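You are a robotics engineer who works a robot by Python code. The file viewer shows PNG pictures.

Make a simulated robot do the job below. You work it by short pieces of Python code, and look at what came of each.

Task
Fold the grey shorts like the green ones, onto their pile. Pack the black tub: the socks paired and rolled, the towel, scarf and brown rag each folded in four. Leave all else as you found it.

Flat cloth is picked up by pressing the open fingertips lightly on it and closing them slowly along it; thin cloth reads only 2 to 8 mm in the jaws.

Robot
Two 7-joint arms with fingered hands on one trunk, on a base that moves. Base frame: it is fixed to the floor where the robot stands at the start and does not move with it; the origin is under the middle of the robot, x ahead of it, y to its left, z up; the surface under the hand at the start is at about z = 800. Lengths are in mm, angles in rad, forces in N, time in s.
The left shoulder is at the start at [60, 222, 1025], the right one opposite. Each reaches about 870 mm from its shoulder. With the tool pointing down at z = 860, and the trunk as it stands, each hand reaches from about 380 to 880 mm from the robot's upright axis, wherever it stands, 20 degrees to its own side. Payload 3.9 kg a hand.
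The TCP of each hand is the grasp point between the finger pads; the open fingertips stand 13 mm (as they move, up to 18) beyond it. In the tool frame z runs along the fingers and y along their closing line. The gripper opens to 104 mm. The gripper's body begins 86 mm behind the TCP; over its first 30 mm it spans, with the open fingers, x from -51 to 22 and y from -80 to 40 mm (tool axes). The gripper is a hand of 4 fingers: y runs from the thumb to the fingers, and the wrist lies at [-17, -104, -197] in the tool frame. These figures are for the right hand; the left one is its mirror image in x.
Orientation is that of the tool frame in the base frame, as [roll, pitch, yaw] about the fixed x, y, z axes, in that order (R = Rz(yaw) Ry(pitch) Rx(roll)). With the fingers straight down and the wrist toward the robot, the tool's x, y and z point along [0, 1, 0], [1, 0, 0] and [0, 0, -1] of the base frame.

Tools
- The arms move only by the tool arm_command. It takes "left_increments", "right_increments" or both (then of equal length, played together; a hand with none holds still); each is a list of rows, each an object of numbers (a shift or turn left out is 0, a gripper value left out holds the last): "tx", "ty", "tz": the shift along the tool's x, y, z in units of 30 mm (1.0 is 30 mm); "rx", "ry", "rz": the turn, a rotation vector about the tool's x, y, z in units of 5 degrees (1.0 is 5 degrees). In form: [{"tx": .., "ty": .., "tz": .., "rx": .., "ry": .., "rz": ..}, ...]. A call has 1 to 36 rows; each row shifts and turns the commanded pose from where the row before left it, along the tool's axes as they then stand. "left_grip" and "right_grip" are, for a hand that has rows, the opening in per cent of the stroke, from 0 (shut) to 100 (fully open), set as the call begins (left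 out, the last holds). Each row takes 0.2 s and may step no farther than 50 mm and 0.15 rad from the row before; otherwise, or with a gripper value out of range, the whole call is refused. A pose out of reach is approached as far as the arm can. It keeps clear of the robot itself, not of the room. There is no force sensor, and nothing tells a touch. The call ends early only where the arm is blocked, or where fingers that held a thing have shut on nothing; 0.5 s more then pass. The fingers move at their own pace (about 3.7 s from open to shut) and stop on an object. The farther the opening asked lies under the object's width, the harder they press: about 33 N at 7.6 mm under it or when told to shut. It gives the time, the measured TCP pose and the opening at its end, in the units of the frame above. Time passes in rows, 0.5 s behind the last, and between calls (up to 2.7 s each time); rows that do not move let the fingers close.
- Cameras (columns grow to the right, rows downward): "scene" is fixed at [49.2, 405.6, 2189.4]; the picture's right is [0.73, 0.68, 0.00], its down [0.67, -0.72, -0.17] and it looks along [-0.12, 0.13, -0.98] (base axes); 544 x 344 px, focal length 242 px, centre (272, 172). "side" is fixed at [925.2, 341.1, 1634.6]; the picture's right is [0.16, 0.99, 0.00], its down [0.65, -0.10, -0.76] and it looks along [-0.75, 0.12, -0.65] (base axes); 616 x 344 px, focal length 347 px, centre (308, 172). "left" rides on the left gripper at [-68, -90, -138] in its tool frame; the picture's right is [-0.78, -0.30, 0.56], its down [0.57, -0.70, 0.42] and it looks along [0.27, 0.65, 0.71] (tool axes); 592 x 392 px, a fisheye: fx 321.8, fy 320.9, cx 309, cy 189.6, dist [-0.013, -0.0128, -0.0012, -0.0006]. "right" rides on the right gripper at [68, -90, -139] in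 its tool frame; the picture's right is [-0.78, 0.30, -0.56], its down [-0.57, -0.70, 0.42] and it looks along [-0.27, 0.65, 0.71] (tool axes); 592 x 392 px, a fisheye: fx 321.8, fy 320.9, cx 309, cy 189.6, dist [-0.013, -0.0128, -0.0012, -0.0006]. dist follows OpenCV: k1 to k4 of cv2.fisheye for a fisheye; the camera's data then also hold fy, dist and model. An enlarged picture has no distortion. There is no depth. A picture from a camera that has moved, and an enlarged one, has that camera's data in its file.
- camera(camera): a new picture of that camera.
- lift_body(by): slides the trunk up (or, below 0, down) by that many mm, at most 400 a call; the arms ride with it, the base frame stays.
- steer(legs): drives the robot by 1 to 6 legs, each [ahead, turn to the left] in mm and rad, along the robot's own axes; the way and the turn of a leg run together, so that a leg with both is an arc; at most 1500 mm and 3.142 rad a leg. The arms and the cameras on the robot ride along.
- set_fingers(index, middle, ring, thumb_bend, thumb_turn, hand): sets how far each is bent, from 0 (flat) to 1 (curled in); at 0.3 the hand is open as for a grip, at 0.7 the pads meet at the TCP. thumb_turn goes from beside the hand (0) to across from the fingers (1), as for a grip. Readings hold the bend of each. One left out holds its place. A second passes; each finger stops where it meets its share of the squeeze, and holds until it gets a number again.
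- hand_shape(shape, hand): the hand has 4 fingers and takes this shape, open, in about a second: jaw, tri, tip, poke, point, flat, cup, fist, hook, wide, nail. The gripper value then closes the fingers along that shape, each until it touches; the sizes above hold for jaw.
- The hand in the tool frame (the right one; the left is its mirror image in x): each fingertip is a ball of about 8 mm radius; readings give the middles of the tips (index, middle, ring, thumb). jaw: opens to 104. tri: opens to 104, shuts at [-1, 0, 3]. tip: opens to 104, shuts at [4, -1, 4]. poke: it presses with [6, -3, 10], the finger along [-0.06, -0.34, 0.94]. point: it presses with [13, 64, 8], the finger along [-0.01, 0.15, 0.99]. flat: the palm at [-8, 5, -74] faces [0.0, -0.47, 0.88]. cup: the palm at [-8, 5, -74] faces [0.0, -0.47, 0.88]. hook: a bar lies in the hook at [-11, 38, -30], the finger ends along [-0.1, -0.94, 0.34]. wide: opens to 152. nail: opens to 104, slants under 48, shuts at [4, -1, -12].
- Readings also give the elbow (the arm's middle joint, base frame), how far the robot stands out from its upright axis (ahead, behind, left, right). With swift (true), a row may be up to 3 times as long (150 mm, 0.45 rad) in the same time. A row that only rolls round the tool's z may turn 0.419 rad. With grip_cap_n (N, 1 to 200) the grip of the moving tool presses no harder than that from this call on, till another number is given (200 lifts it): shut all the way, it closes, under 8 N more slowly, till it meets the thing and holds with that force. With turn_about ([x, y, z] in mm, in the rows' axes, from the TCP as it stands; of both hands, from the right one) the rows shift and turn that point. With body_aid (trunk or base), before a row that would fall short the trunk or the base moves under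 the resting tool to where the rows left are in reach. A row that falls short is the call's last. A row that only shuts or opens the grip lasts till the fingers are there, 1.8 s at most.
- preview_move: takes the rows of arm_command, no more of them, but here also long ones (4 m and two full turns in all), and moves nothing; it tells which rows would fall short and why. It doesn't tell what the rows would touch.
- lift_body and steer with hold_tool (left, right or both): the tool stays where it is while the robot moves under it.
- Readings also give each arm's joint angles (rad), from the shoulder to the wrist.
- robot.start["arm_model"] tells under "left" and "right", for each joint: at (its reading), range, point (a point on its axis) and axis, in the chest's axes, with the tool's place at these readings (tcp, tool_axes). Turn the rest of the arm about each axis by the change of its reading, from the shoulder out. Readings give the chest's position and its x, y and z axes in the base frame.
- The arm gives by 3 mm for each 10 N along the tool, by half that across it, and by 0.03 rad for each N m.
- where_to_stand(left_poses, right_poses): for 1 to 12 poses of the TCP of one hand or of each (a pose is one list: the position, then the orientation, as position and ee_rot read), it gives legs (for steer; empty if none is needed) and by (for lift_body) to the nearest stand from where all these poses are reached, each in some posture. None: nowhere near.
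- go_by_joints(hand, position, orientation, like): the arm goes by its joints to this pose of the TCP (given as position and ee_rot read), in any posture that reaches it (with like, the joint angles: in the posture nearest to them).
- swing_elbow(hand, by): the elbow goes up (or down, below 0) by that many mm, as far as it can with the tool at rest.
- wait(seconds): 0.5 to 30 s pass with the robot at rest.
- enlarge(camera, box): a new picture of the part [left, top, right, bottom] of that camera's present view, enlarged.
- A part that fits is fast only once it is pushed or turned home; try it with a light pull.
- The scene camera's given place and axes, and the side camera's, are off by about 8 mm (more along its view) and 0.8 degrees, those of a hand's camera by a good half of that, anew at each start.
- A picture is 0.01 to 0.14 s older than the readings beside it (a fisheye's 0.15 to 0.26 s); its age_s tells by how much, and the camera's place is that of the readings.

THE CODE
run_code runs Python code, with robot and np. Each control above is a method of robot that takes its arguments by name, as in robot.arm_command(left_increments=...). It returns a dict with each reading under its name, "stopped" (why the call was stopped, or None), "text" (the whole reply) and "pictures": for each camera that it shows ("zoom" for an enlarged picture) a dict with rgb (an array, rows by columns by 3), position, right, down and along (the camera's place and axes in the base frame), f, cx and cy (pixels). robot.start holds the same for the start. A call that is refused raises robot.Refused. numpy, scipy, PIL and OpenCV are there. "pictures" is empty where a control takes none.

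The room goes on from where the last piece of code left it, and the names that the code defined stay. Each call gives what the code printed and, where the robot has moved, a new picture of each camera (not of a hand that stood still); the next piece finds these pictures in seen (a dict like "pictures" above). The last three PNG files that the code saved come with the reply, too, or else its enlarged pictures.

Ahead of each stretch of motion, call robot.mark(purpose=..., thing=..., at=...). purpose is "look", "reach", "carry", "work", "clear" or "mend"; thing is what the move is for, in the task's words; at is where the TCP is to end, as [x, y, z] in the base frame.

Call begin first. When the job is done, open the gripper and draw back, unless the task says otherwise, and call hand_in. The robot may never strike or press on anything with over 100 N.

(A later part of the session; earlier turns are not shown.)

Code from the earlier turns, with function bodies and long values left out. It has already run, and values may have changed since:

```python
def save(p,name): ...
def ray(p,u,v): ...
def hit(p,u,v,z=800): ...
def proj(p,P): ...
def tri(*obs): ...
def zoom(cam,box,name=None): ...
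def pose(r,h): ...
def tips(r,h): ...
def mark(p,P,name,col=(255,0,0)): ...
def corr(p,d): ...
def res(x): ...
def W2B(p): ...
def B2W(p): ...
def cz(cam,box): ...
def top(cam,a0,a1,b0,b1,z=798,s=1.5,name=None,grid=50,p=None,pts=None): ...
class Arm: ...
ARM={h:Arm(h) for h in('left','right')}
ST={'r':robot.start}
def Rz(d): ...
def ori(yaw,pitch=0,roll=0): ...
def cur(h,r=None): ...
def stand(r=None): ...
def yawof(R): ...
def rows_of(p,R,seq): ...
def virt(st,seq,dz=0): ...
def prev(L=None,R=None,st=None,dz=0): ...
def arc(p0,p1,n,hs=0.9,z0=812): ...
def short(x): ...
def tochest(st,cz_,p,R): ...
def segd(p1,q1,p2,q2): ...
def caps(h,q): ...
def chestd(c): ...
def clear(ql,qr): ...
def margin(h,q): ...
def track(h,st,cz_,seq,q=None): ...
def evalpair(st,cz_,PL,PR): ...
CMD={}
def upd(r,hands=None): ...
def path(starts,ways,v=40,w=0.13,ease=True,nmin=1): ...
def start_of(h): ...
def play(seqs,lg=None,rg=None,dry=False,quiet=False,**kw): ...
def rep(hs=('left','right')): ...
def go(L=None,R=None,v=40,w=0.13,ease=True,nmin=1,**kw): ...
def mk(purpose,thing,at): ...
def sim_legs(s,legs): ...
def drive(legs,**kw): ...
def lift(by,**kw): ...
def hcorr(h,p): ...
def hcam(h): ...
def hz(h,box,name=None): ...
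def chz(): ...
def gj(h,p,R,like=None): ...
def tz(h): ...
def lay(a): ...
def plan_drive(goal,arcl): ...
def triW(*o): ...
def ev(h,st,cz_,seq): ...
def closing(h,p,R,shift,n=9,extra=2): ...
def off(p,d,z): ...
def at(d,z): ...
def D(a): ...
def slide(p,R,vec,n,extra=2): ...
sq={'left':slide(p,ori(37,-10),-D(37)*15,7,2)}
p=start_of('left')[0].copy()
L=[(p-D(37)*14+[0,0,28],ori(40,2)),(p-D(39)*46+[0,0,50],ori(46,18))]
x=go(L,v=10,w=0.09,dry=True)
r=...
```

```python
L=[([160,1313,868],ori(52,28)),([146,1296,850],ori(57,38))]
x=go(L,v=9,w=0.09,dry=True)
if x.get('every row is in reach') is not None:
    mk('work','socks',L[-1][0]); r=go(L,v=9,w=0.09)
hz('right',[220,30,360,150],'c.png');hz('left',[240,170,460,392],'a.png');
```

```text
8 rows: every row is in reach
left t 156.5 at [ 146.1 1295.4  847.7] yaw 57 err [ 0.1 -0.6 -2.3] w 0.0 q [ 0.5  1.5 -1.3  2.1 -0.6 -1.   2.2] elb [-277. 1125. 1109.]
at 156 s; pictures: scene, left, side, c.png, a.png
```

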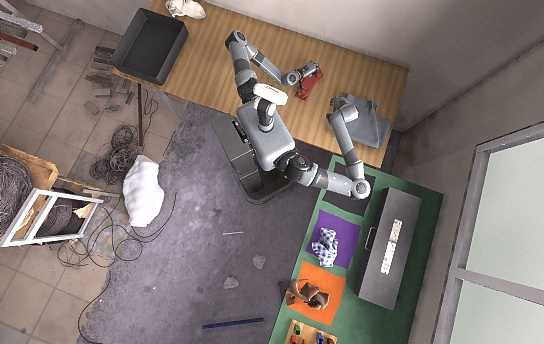

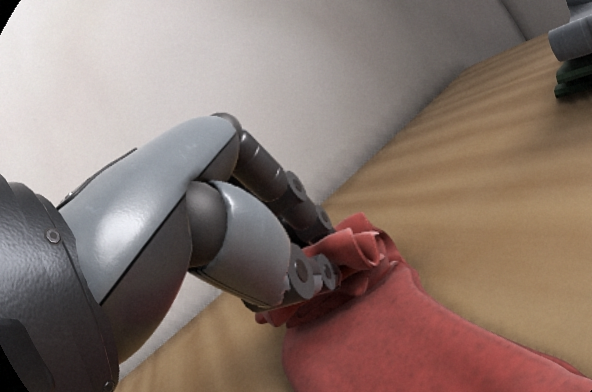

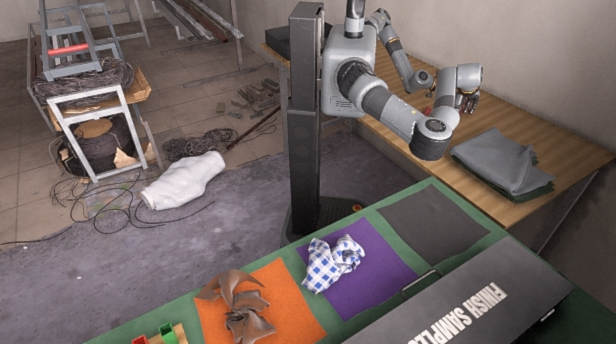

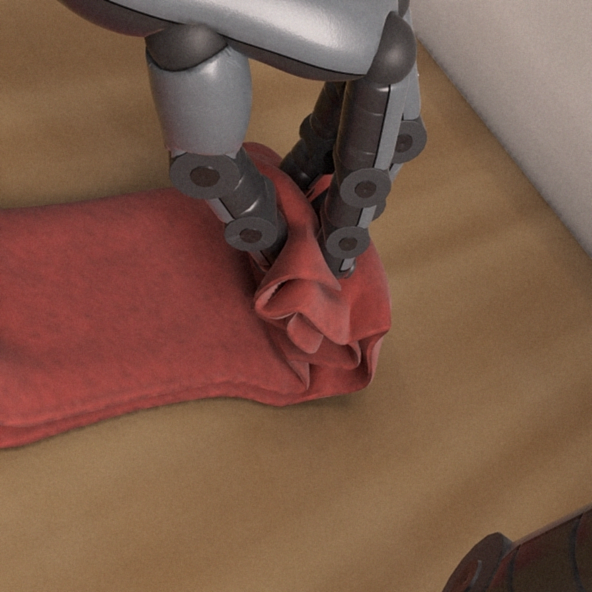

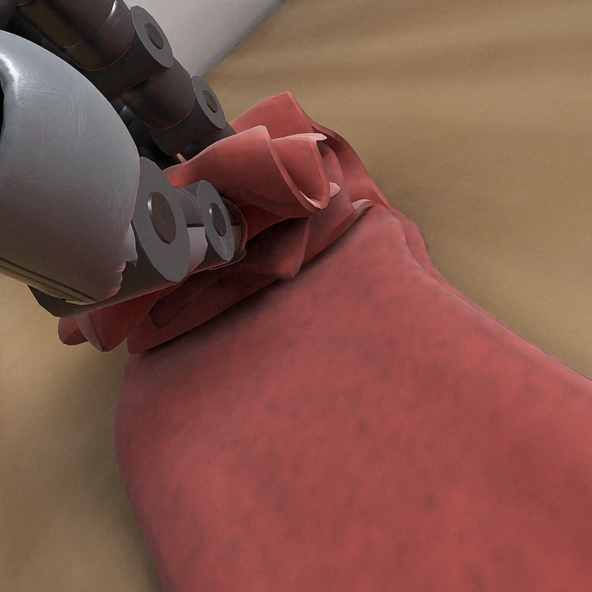

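```python
p,R=start_of('left')
s1=slide(p,R,R[:,1]*11,5,1)
q=s1[-1][0]
s2=path({'left':s1[-1]},{'left':[(q-D(57)*18+[0,0,10],ori(58,34)),(q-D(57)*26+[0,0,38],ori(60,20)),(q-D(57)*5+[0,0,45],ori(62,-5))]},v=12,w=0.1)['left']
sq={'left':s1+s2}
x=play(sq,dry=True)
if x.get('every row is in reach') is not None:
    mk('clear','socks',sq['left'][-1][0]); r=play(sq,lg=32)
top(None,50,300,1170,1420,z=818,s=2.4,name='a.png',p=hcam('left'),grid=25)
top('scene',25,300,1075,1400,z=818,s=2.2,name='b.png',grid=25);hz('right',[220,30,360,150],'c.png');
```

```text
17 rows: every row is in reach
left t 160.5 at [ 148.4 1299.6  900. ] yaw 62 err [ 0.4  0.5 -1.8] w 31.2 q [ 1.   1.6 -1.2  2.2  1.  -1.1  1.3] elb [-244. 1147. 1170.]
at 160 s; pictures: scene, left, side, a.png, b.png, c.png
```

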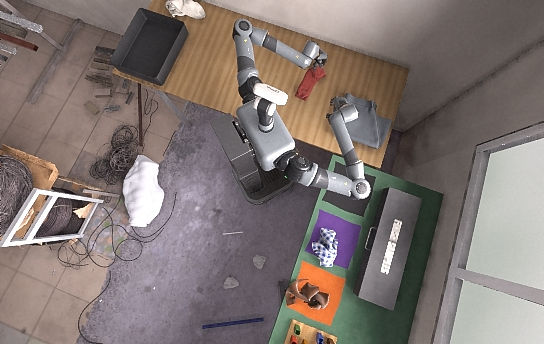

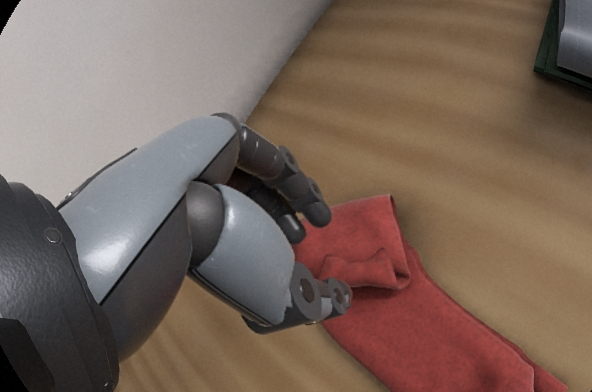

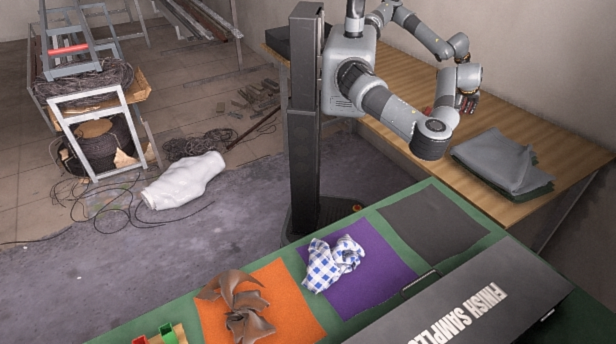

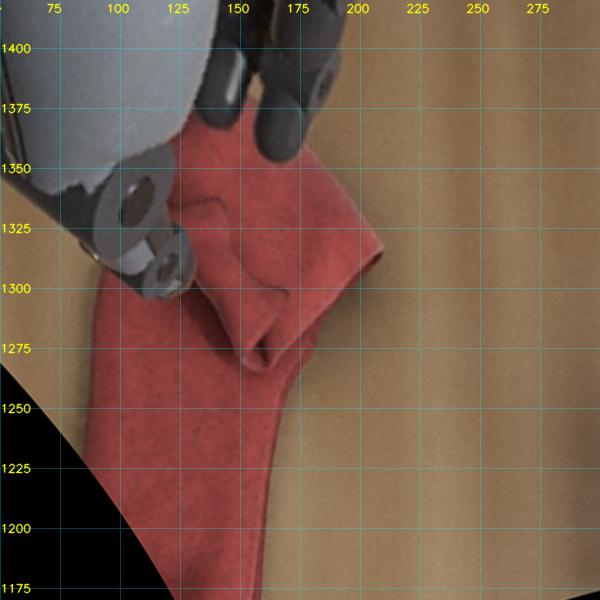

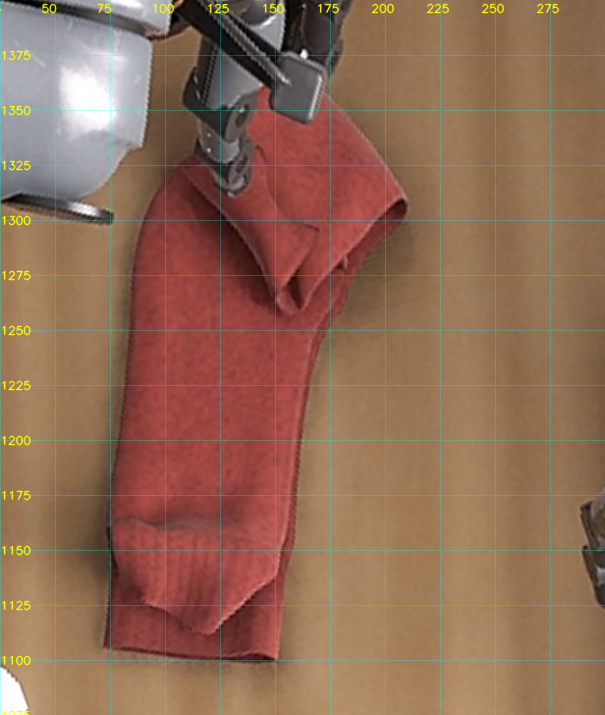

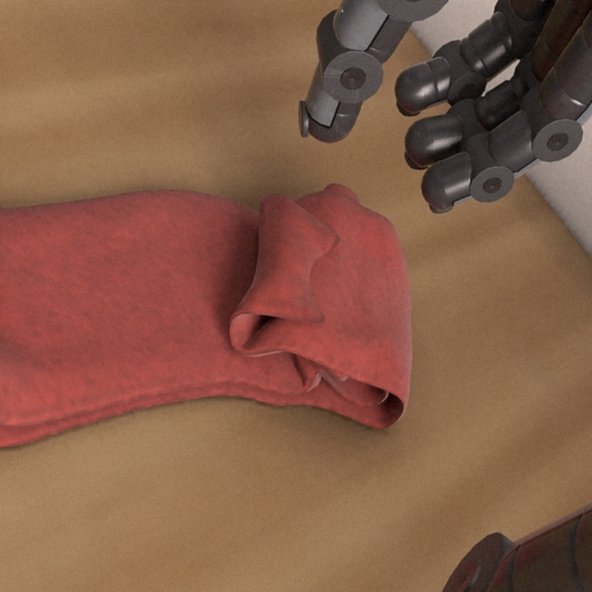

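```python
p=np.array([177,1333,822.])
L=[(p+[0,0,34],ori(42,-12)),(p,ori(41,-12))]
s1=path({'left':start_of('left')},{'left':L},v=14,w=0.1)
x=play(s1,dry=True)
if x.get('every row is in reach') is not None:
    mk('reach','socks',p); play(s1,lg=35)
    mk('work','socks',p-D(41)*15)
    r=play({'left':slide(p-[0,0,1.5],ori(41,-12),-D(41)*15,7,2)},lg=0); print(r['left_fingertips'])
hz('right',[220,30,360,150],'c.png');
```

```text
9 rows: every row is in reach
left t 162.7 at [ 177.8 1332.8  821.6] yaw 41 err [ 0.8 -0.2 -0.4] w 35.1 q [ 1.   1.3 -1.2  1.8  1.2 -0.9  0.7] elb [-193. 1171. 1123.]
left t 165.0 at [ 166.9 1323.4  821.5] yaw 41 err [1.2 0.3 1. ] w 0.0 q [ 0.9  1.4 -1.2  1.9  1.2 -0.9  0.7] elb [-205. 1167. 1128.]
[[-7.4, 2.9, 3.7], [10.3, 4.9, 4.1], [30.0, 1.8, 1.1], [1.1, -18.6, 4.3]]
at 165 s; pictures: scene, left, side, c.png
```

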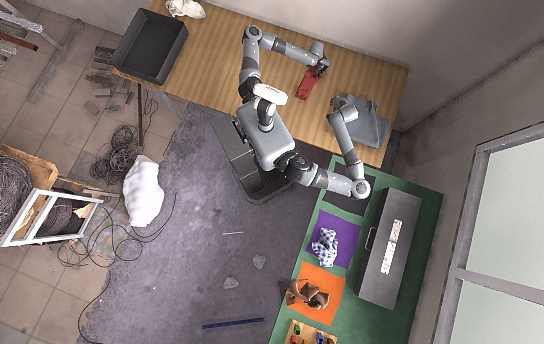

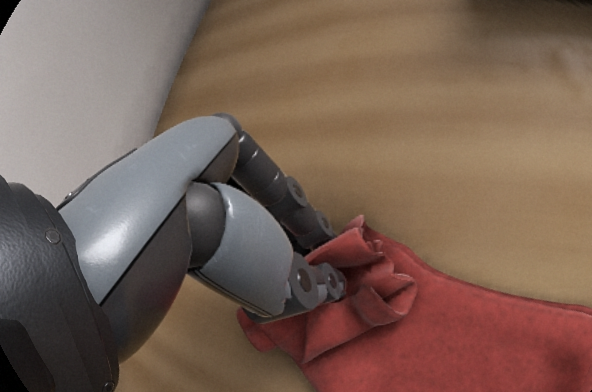

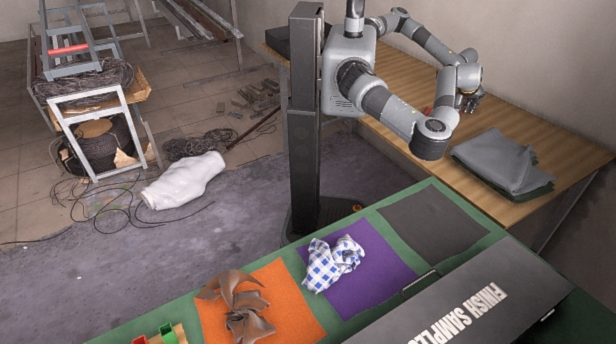

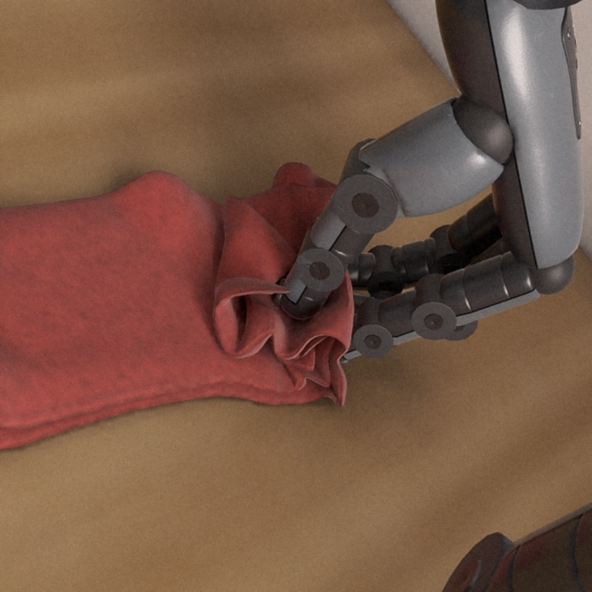

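```python
L=[([157,1314,848],ori(47,0)),([138,1289,875],ori(62,14)),([127,1262,872],ori(76,26)),([122,1240,853],ori(85,36))]
x=go(L,v=11,w=0.1,dry=True)
if x.get('every row is in reach') is not None:
    mk('work','socks',L[-1][0]); r=go(L,v=11,w=0.1)
hz('right',[190,30,330,150],'c.png');hz('left',[240,170,460,392],'a.png');
```

```text
14 rows: every row is in reach
left t 168.4 at [ 122.3 1239.9  851.3] yaw 85 err [ 0.3 -0.1 -1.7] w 0.0 q [ 0.5  1.2 -1.3  2.3 -0.4 -1.8  2. ] elb [-233. 1136. 1039.]
at 169 s; pictures: scene, left, side, c.png, a.png
```

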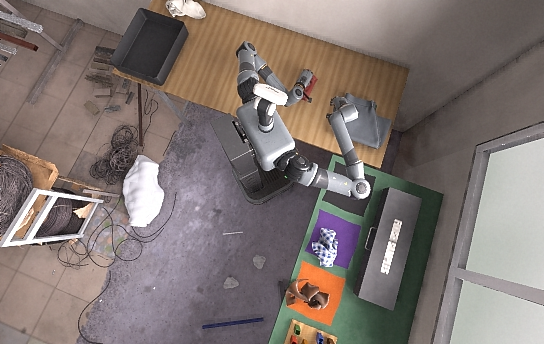

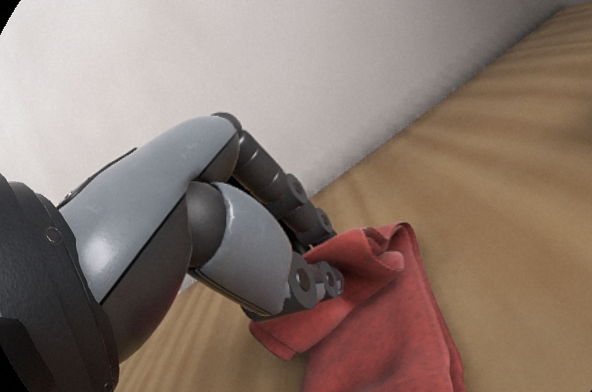

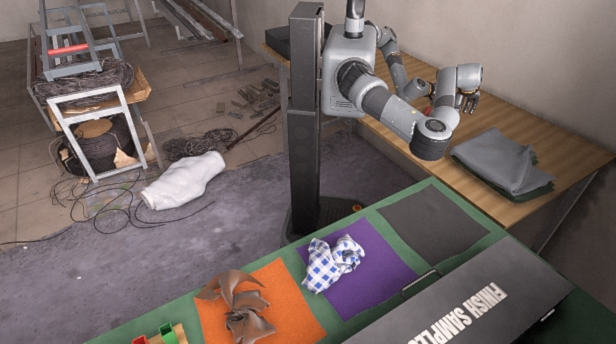

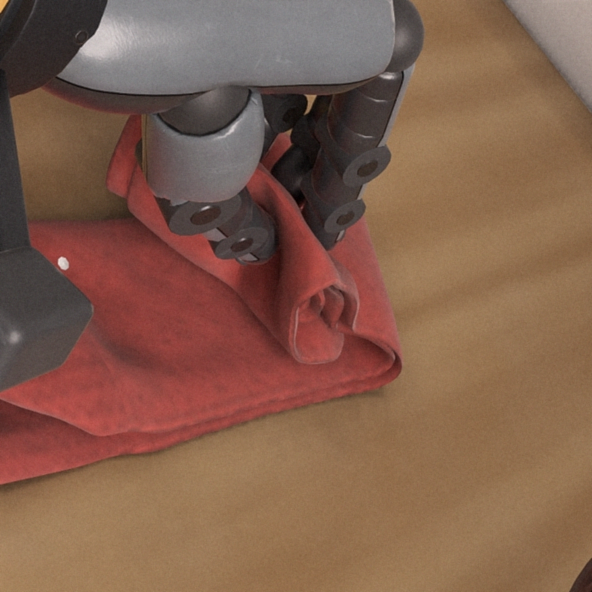

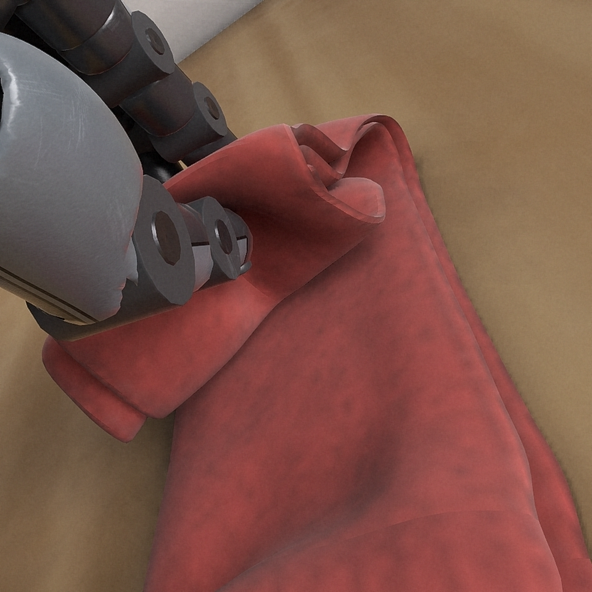

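```python
def release(h,yaw,op=32,endyaw=None,endoff=-5,endz=45):
    p,R=start_of(h)
    s1=slide(p,R,R[:,1]*11,5,1); q=s1[-1][0]; ey=yaw if endyaw is None else endyaw
    s2=path({h:s1[-1]},{h:[(q-D(yaw)*18+[0,0,10],ori(yaw,32)),(q-D(yaw)*26+[0,0,38],ori(yaw,18)),(q+D(yaw)*endoff+[0,0,endz],ori(ey,-5))]},v=12,w=0.1)[h]
    sq={h:s1+s2}
    x=play(sq,dry=True)
    if x.get('every row is in reach') is not None:
        mk('clear','socks',sq[h][-1][0]); return play(sq,**{h[0]+'g':op})
go([([132,1243,850],ori(83,36))],v=7,quiet=True)
release('left',83,endoff=10)
top(None,25,275,1110,1360,z=822,s=2.4,name='a.png',p=hcam('left'),grid=25)
top('scene',25,300,1075,1400,z=822,s=2.2,name='b.png',grid=25);hz('right',[190,30,330,150],'c.png');
```

```text
16 rows: every row is in reach
left t 177.4 at [ 134.8 1261.8  900. ] yaw 83 err [ 0.5  0.1 -1.5] w 33.9 q [ 0.7  1.5 -0.8  2.3  0.9 -1.5  1.7] elb [-243. 1149. 1123.]
at 177 s; pictures: scene, left, side, a.png, b.png, c.png
```

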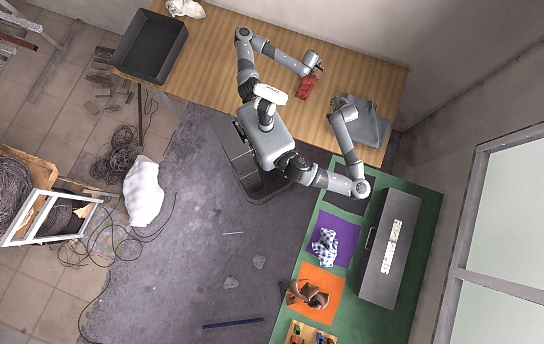

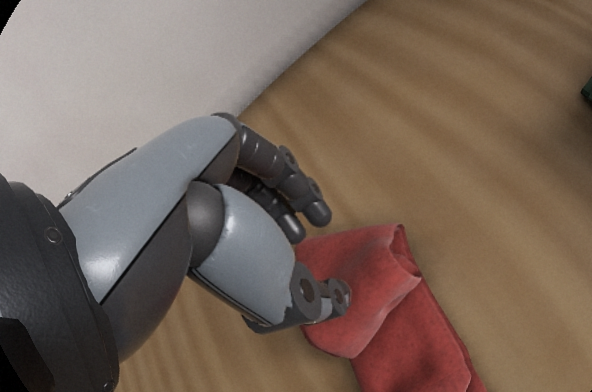

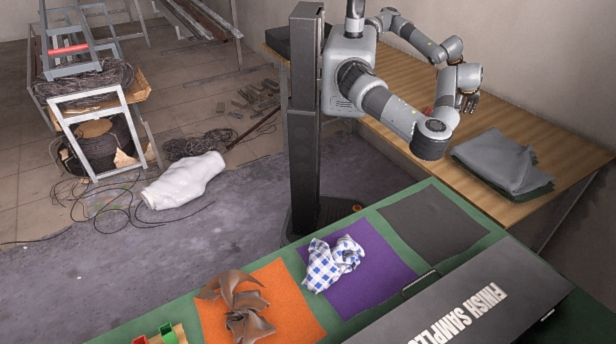

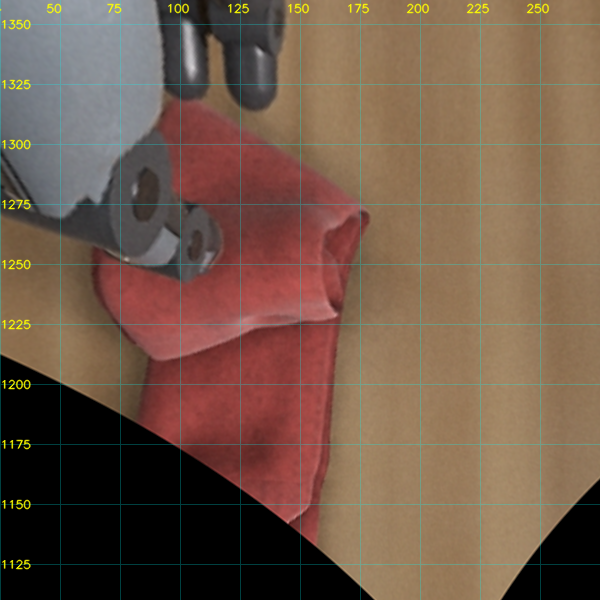

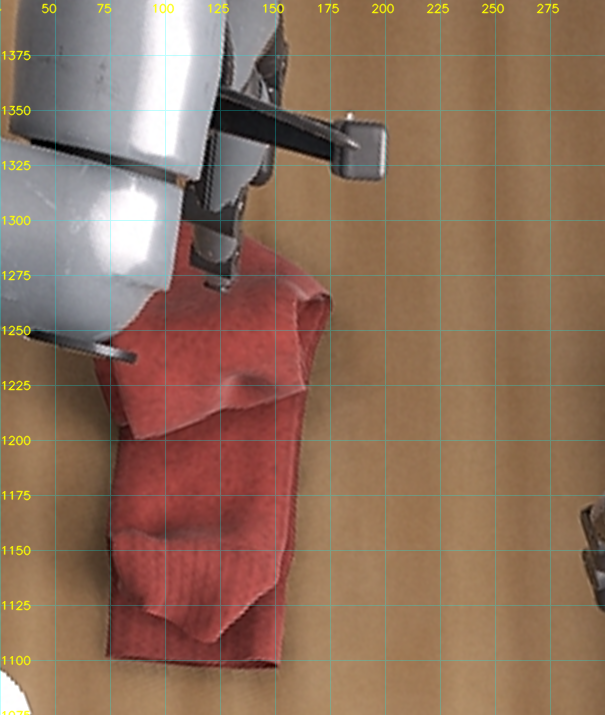

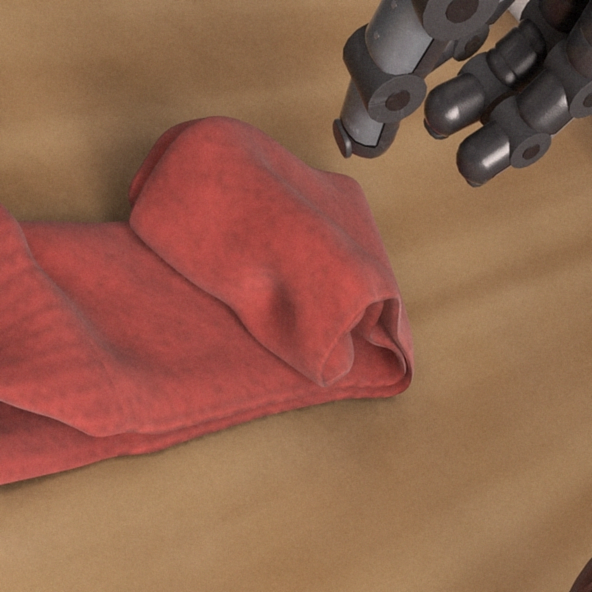

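```python
def scoop(h,p,yaw,op,pitch=-12,sl=None,up=36):
    p=np.array(p,float); k=h[0]+'g'
    s1=path({h:start_of(h)},{h:[(p+[0,0,up],ori(yaw,pitch)),(p,ori(yaw,pitch))]},v=14,w=0.1)
    x=play(s1,dry=True)
    if x.get('every row is in reach') is None: return None
    mk('reach','socks',p); play(s1,**{k:op})
    sl=op*0.43 if sl is None else sl; n=int(op/5.4)+1
    mk('work','socks',p-D(yaw)*sl)
    r=play({h:slide(p-[0,0,1],ori(yaw,pitch),-D(yaw)*sl,n,2)},**{k:0}); print(r[h+'_fingertips']); return r
scoop('left',[127,1283,822],66,42)
hz('right',[190,30,330,150],'c.png');
```

```text
8 rows: every row is in reach
left t 179.4 at [ 127.6 1283.7  822.2] yaw 66 err [0.6 0.7 0.2] w 43.7 q [ 0.6  1.4 -0.9  2.1  0.9 -1.2  1.3] elb [-247. 1145. 1102.]
left t 181.9 at [ 120.2 1267.4  821.9] yaw 66 err [0.5 0.9 0.9] w 4.3 q [ 0.6  1.5 -0.9  2.2  0.9 -1.2  1.3] elb [-255. 1140. 1107.]
[[-7.0, 7.3, 4.5], [11.3, 5.5, 5.4], [29.1, 0.8, 0.3], [-0.4, -19.6, 3.1]]
at 182 s; pictures: scene, left, side, c.png
```

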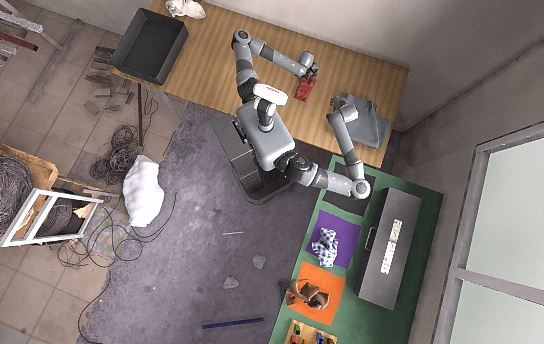

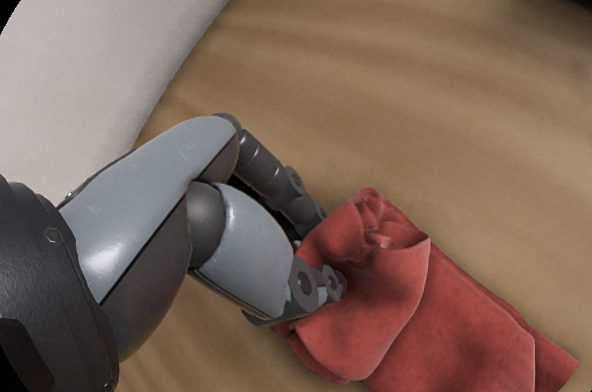

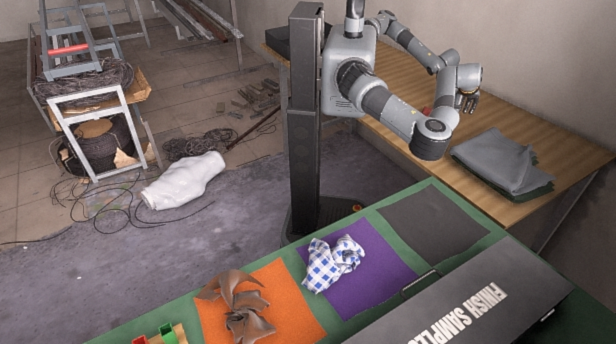

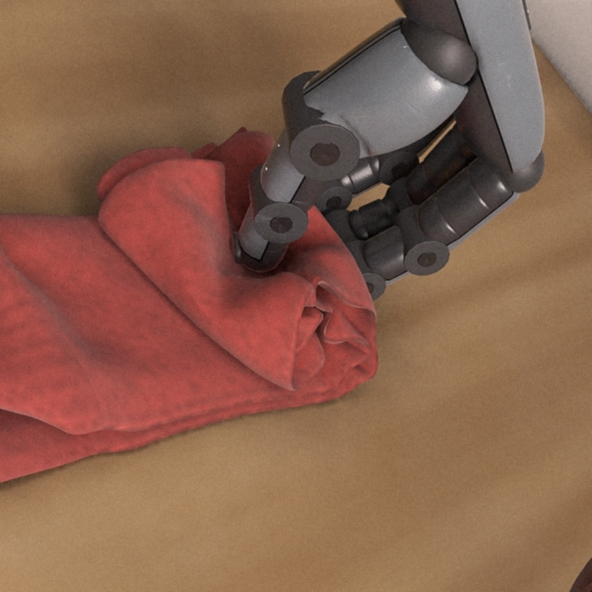

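```python
L=[([118,1255,850],ori(69,0)),([116,1226,876],ori(76,14)),([115,1198,872],ori(83,26)),([114,1178,855],ori(87,35))]
x=go(L,v=11,w=0.1,dry=True)
if x.get('every row is in reach') is not None:
    mk('work','socks',L[-1][0]); r=go(L,v=11,w=0.1)
hz('right',[140,40,300,170],'c.png');hz('left',[240,170,460,392],'a.png');
```

```text
13 rows: every row is in reach
left t 188.2 at [ 114.9 1177.9  853.8] yaw 87 err [ 0.9 -0.1 -1.2] w 0.0 q [ 0.4  1.1 -1.3  2.4 -0.5 -1.9  1.9] elb [-230. 1111.  990.]
at 189 s; pictures: scene, left, side, c.png, a.png
```

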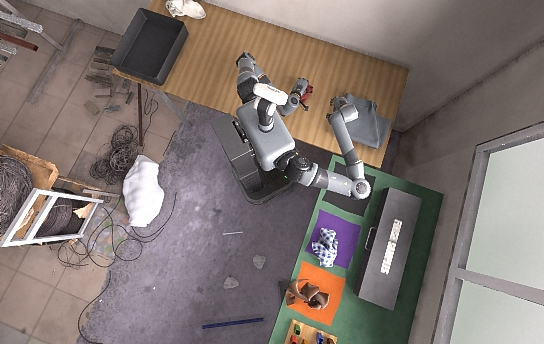

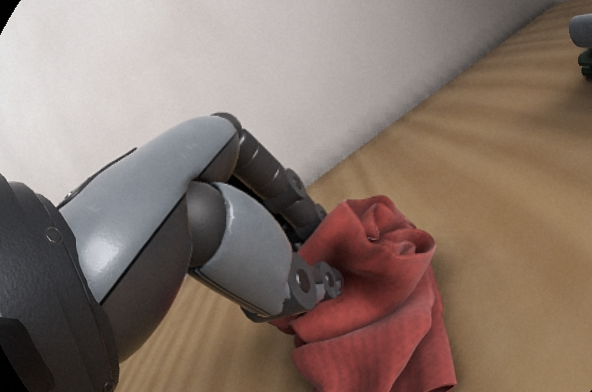

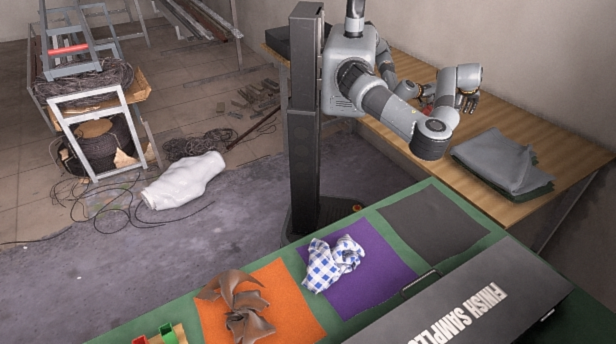

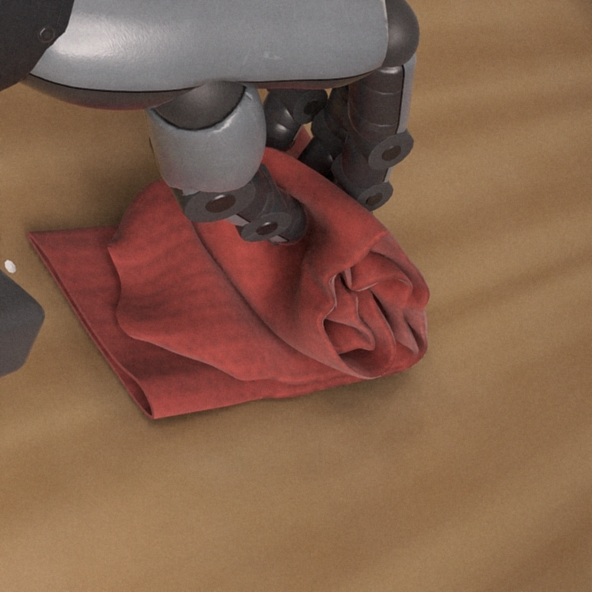

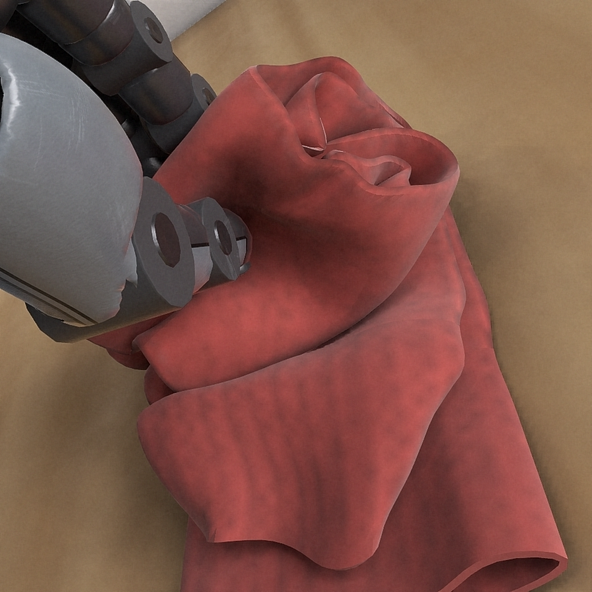

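```python
release('left',87,op=36,endoff=12,endz=50)
top(None,25,250,1060,1310,z=825,s=2.4,name='a.png',p=hcam('left'),grid=25)
top('scene',25,250,1060,1310,z=825,s=2.4,name='b.png',grid=25);hz('right',[140,40,300,170],'c.png');
```

```text
16 rows: every row is in reach
STOPPED stopped in row 15 (left hand): the arm was blocked; the commanded pose is now the measured one
t: 192.5
left_position: [-341.6, 1135.8, 909.8]
left_ee_rot: [3.085, -0.002, -2.812]
left_grip_width: 37.8
left_shape: jaw
left_bend: [0.56, 0.55, 0.55, 0.55, 1.0]
left_fingertips: [[-8.5, 26.5, 4.0], [11.3, 26.8, 4.0], [32.4, 26.6, 0.5], [-0.2, -27.7, 3.6]]
left_joint angles: [0.082, 0.353, -0.38, 2.419, -0.293, -2.012, 0.949]
left_elbow: [-506.0, 855.0, 859.9]
right_position: [-91.2, 1073.2, 949.1]
right_ee_rot: [-3.14, 0.002, -2.403]
right_grip_width: 59.7
right_shape: jaw
right_bend: [0.46, 0.47, 0.47, 0.48, 1.0]
right_fingertips: [[9.8, 37.5, 4.2], [-10.9, 38.7, 4.6], [-33.1, 37.3, -0.6], [-0.5, -38.7, 3.0]]
right_joint angles: [1.049, 1.094, -0.991, 2.327, 1.241, -1.051, 0.396]
right_elbow: [247.0, 770.0, 1107.1]
left joints allow a turn about the tool's z of: [4.887, 0.0]
trunk travel left (down, up): [-586.0, 354.0]
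robot x, y, heading: [-250.6, 635.9, 1.241]
stands out: [530.0, 240.0, 380.0, 500.0]
chest position: [-250.6, 636.6, 1132.5]
chest axes: [[0.3241, 0.946, 0.0007], [-0.946, 0.3241, 0.0012], [0.0009, -0.001, 1.0]]
stopped in row 15 (left hand): the arm was blocked; the commanded pose is now the measured one
at 193 s; pictures: scene, left, side, a.png, b.png, c.png
```

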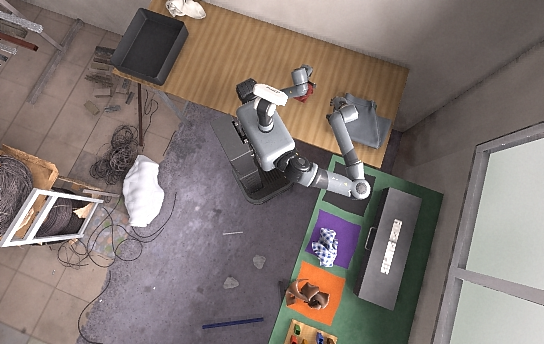

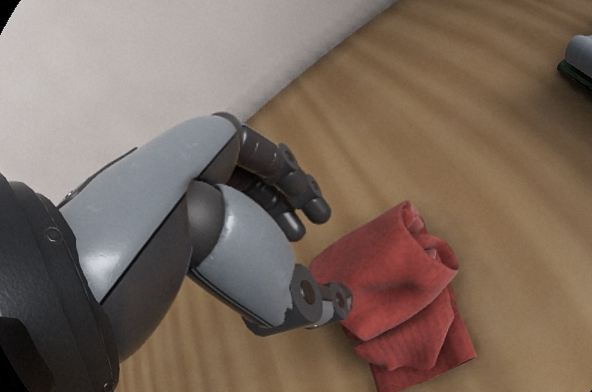

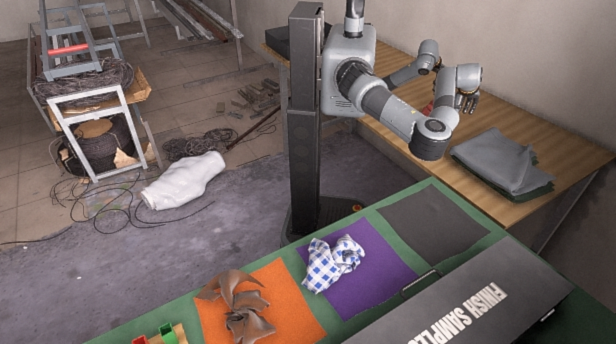

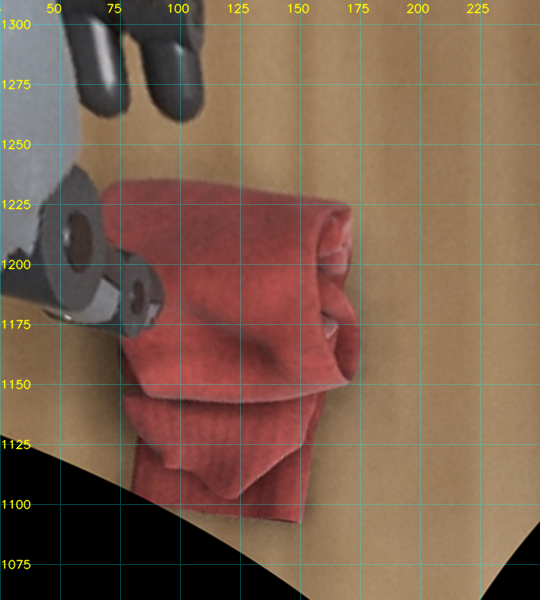

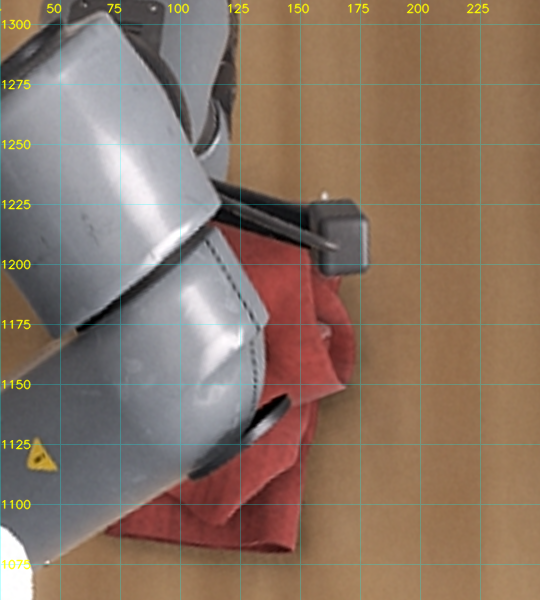

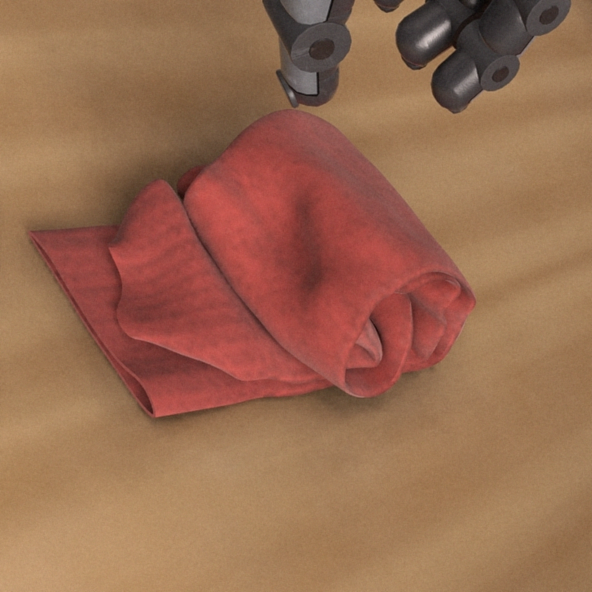

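```python
mk('mend','socks',cur('left')[0])
r=robot.swing_elbow(hand='left',by=160); upd(r); CMD.pop('left',None); print(r['stopped']); rep(['left'])
```

```text
None
left t 193.0 at [ 113.  1181.   909.9] yaw 87 err None w 37.8 q [ 0.1  0.4 -0.4  2.4 -0.3 -2.   0.9] elb [-146.  983.  861.]
at 193 s; pictures: scene, side
```

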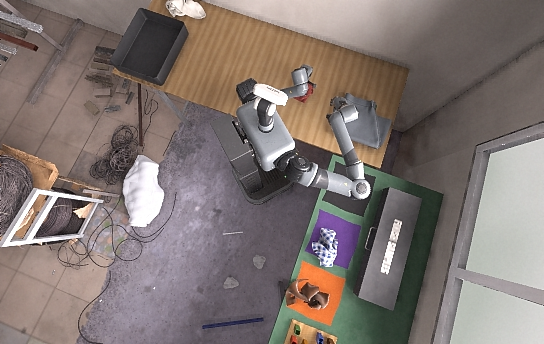

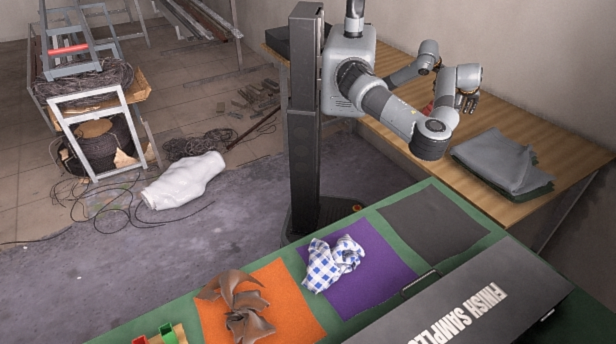

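```python
def jpath(h,q1):
    q0=np.array(ST['r'][h+'_joint angles']); s=stand(); out=[]
    for t in np.linspace(0,1,7):
        p,R,Ps,_=ARM[h].fk(q0+(q1-q0)*t,True); M=Rz(s[2]); o=np.array([s[0],s[1],chz()])
        out.append(np.r_[M@p+o,M@Ps[3]+o])
    return np.round(out)
P=([-130,1290,980],ori(35))
(q1,e),=track('left',stand(),chz(),[P]); print(q1,e); J=jpath('left',q1); print(J)
if J[1:,5].min()>J[0,5] and J[:,2].min()>895:
    mk('clear','socks',P[0]); gj('left',*P,like=q1)
```

```text
[-0.5  1.   0.9  2.2  1.5 -1.5 -0.2] 0.00012753017376067007
[[ 113. 1179.  909. -146.  981.  861.]
 [  60. 1214.  872. -192.  981.  870.]
 [   4. 1240.  854. -236.  979.  887.]
 [ -49. 1259.  856. -277.  975.  911.]
 [ -93. 1274.  879. -314.  971.  940.]
 [-121. 1285.  921. -344.  968.  975.]
 [-130. 1290.  980. -367.  965. 1013.]]
at 193 s; pictures: none, as the robot has not moved
```

```python
for P in [([-60,1330,1000],ori(40)),([-100,1330,1020],ori(45))]:
  for seed in ([1.3,1.6,-1.2,2.0,1.3,-0.9,0.6],[0.8,1.4,-0.6,2.0,1.4,-1.3,0.5]):
    q1,e,er=ARM['left'].ik(*tochest(stand(),chz(),*P),seed,it=40,center=0.003); print(P[0],q1,round(e,1)); print(jpath('left',q1))
```

```text
[-60, 1330, 1000] [ 1.2  2.3 -1.4  2.2  1.9 -0.7 -0. ] 0.0
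[[ 113. 1179.  909. -146.  981.  861.]
 [ 183. 1182.  911. -170. 1069.  915.]
 [ 192. 1190.  886. -196. 1129.  997.]
 [ 148. 1223.  870. -227. 1151. 1091.]
 [  76. 1266.  885. -265. 1131. 1178.]
 [   5. 1302.  932. -307. 1073. 1241.]
 [ -60. 1330. 1000. -345.  990. 1266.]]
[-60, 1330, 1000] [ 0.8  2.4 -1.   2.2  2.2 -0.6 -0.1] 0.0
[[ 113. 1179.  909. -146.  981.  861.]
 [ 162. 1189.  891. -188. 1057.  911.]
 [ 159. 1197.  858. -224. 1111.  988.]
 [ 113. 1216.  839. -257. 1132. 1079.]
 [  51. 1246.  855. -284. 1117. 1172.]
 [  -5. 1284.  909. -306. 1066. 1252.]
 [ -60. 1330. 1000. -319.  987. 1308.]]
[-100, 1330, 1020] [ 1.3  2.4 -1.4  2.2  2.  -0.8 -0. ] 0.0
[[ 113. 1179.  909. -146.  981.  861.]
 [ 180. 1185.  911. -172. 1073.  919.]
 [ 182. 1200.  889. -199. 1133. 1006.]
 [ 129. 1240.  879. -232. 1151. 1105.]
 [  48. 1285.  902. -273. 1122. 1193.]
 [ -31. 1314.  953. -317. 1054. 1251.]
 [-100. 1330. 1020. -354.  962. 1265.]]
[-100, 1330, 1020] [ 0.9  2.5 -1.1  2.2  2.2 -0.6 -0.2] 0.0
[[ 113. 1179.  909. -146.  981.  861.]
 [ 163. 1189.  893. -186. 1063.  915.]
 [ 155. 1201.  860. -222. 1118.  997.]
 [ 100. 1227.  845. -256. 1136. 1094.]
 [  27. 1260.  867. -286. 1112. 1188.]
 [ -38. 1294.  926. -312. 1050. 1264.]
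 [-100. 1330. 1020. -328.  960. 1309.]]
at 193 s; pictures: none, as the robot has not moved
```

```python
mk('mend','socks',cur('left')[0]+[0,0,70])
lift(70); rep()
P=([-90,1340,1010],ori(40))
q1,e,er=ARM['left'].ik(*tochest(stand(),chz(),*P),[1.2,1.6,-1.3,2.0,1.3,-0.8,0.6],it=40,center=0.003); print(q1,e); J=jpath('left',q1); print(J)
if J[:,2].min()>900 and J[:,5].min()>900:
    mk('clear','socks',P[0]); gj('left',*P,like=q1)
```

```text
chest [-250.8, 638.1, 1202.9] None
left t 194.4 at [ 113.3 1181.8  979.4] yaw 87 err None w 37.8 q [ 0.1  0.4 -0.4  2.4 -0.3 -2.   0.9] elb [-146.  982.  931.]
right t 194.4 at [ 321.5 1028.6 1018.9] yaw 110 err None w 59.7 q [ 1.   1.1 -1.   2.3  1.2 -1.   0.4] elb [ 520.  620. 1177.]
[ 1.1  2.3 -1.5  2.2  2.  -0.5 -0.2] 2.3333952901873122e-05
[[ 112. 1180.  979. -146.  980.  931.]
 [ 186. 1176.  968. -172. 1064.  982.]
 [ 193. 1177.  928. -199. 1124. 1060.]
 [ 141. 1206.  897. -230. 1147. 1150.]
 [  63. 1250.  902. -266. 1132. 1237.]
 [ -14. 1296.  943. -305. 1079. 1303.]
 [ -90. 1340. 1010. -341. 1000. 1336.]]
at 194 s; pictures: scene, right, left, side
```

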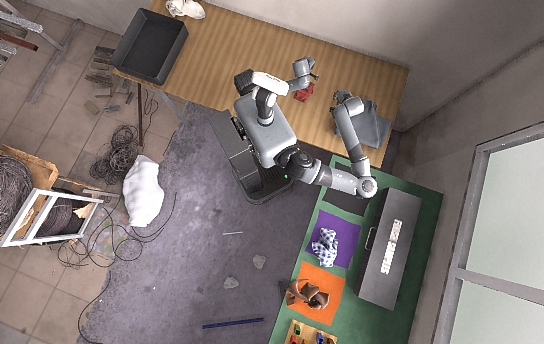

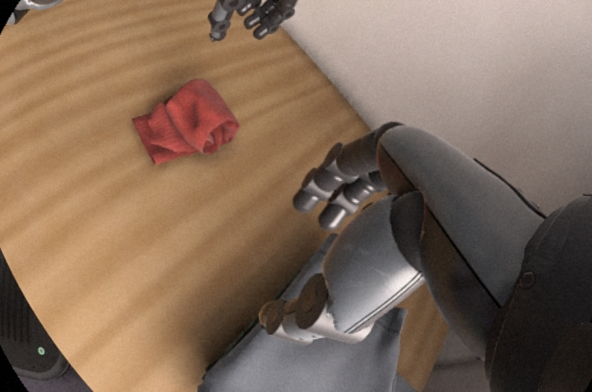

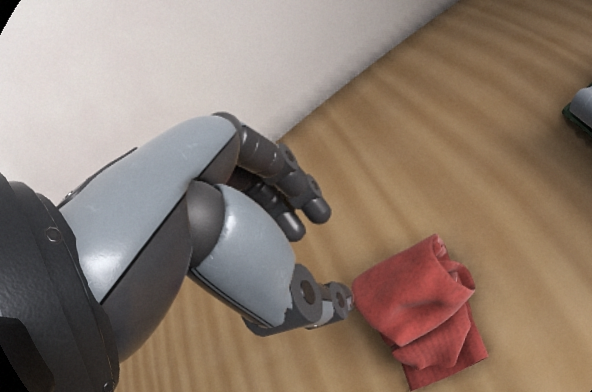

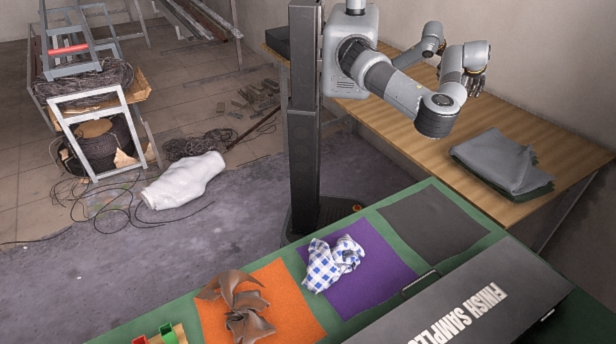

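```python
P=([-130,1280,1020],ori(30))
(q1,e),=track('left',stand(),chz(),[P],q=np.array([-0.5,1,0.9,2.2,1.5,-1.5,-0.2])); print(q1,e); J=jpath('left',q1); print(J[:,[2,5]].T)
assert J[:,2].min()>895 and J[:,5].min()>900
mk('clear','socks',P[0]); gj('left',*P,like=q1)
R=[([220,1130,970],ori(98,-4)),([122,1212,900],ori(87,-10))]
x=go(R=R,v=32,dry=True)
if x.get('every row is in reach') is not None:
    mk('reach','socks',R[-1][0]); go(R=R,v=32,rg=62)
top(None,25,250,1060,1310,z=825,s=2.4,name='a.png',p=hcam('right'),grid=25)
hz('left',[380,150,560,330],'c.png');
```

```text
[-0.6  0.9  0.9  2.2  1.5 -1.5 -0.3] 0.03818607592640549
[[ 979.  940.  917.  914.  931.  967. 1020.]
 [ 931.  939.  954.  975. 1002. 1034. 1070.]]
None
left t 197.3 at [-129.5 1280.2 1020.5] yaw 30 err None w 37.8 q [-0.6  0.9  0.9  2.2  1.5 -1.5 -0.3] elb [-364.  953. 1067.]
11 rows: every row is in reach
right t 199.8 at [ 121.6 1211.8  899.3] yaw 87 err [-0.4 -0.2 -0.7] w 63.2 q [ 1.3  0.  -1.4  1.4  0.8 -1.2  1. ] elb [ 343.  860. 1121.]
at 200 s; pictures: scene, right, left, side, a.png, c.png
```

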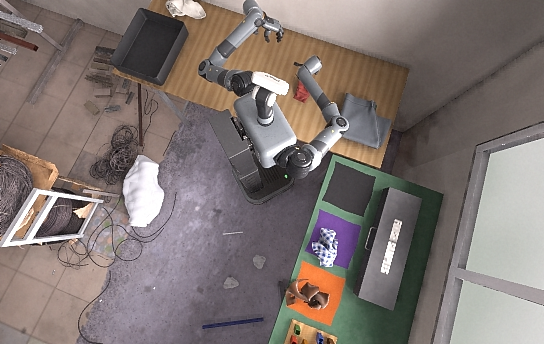

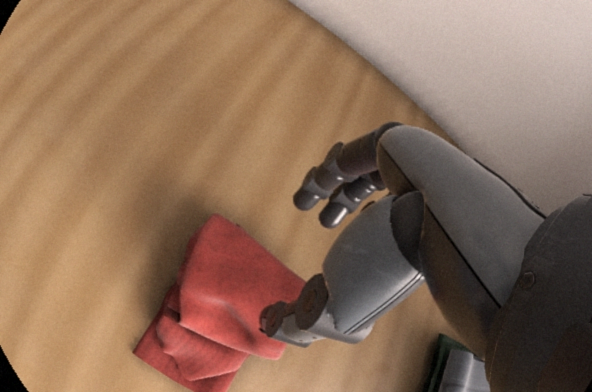

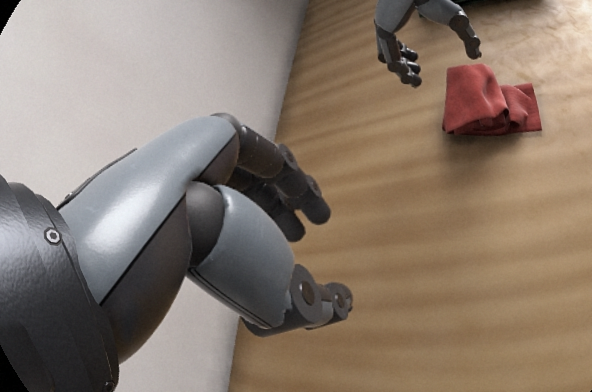

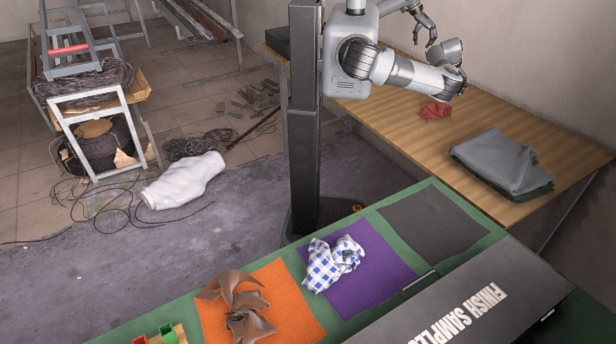

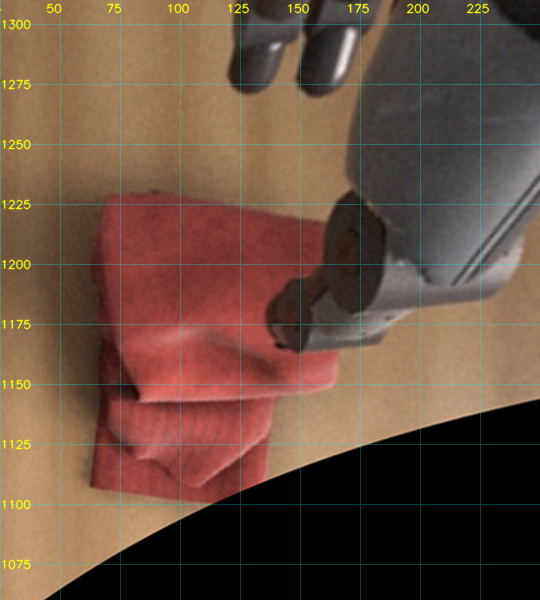

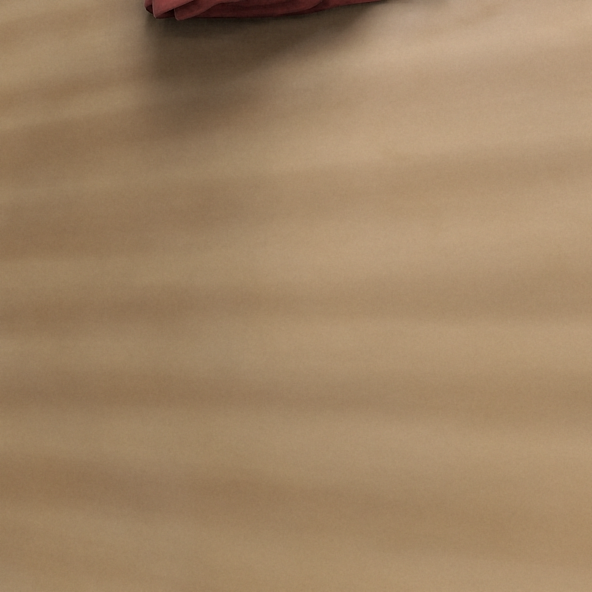

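```python
A=hz('left',[430,50,560,150],'a.png')
B=cz('side',[410,92,462,130]); save(B,'b.png')
C=hz('right',[120,200,310,392],'c.png')
```

```text
at 200 s; pictures: a.png, b.png, c.png
```

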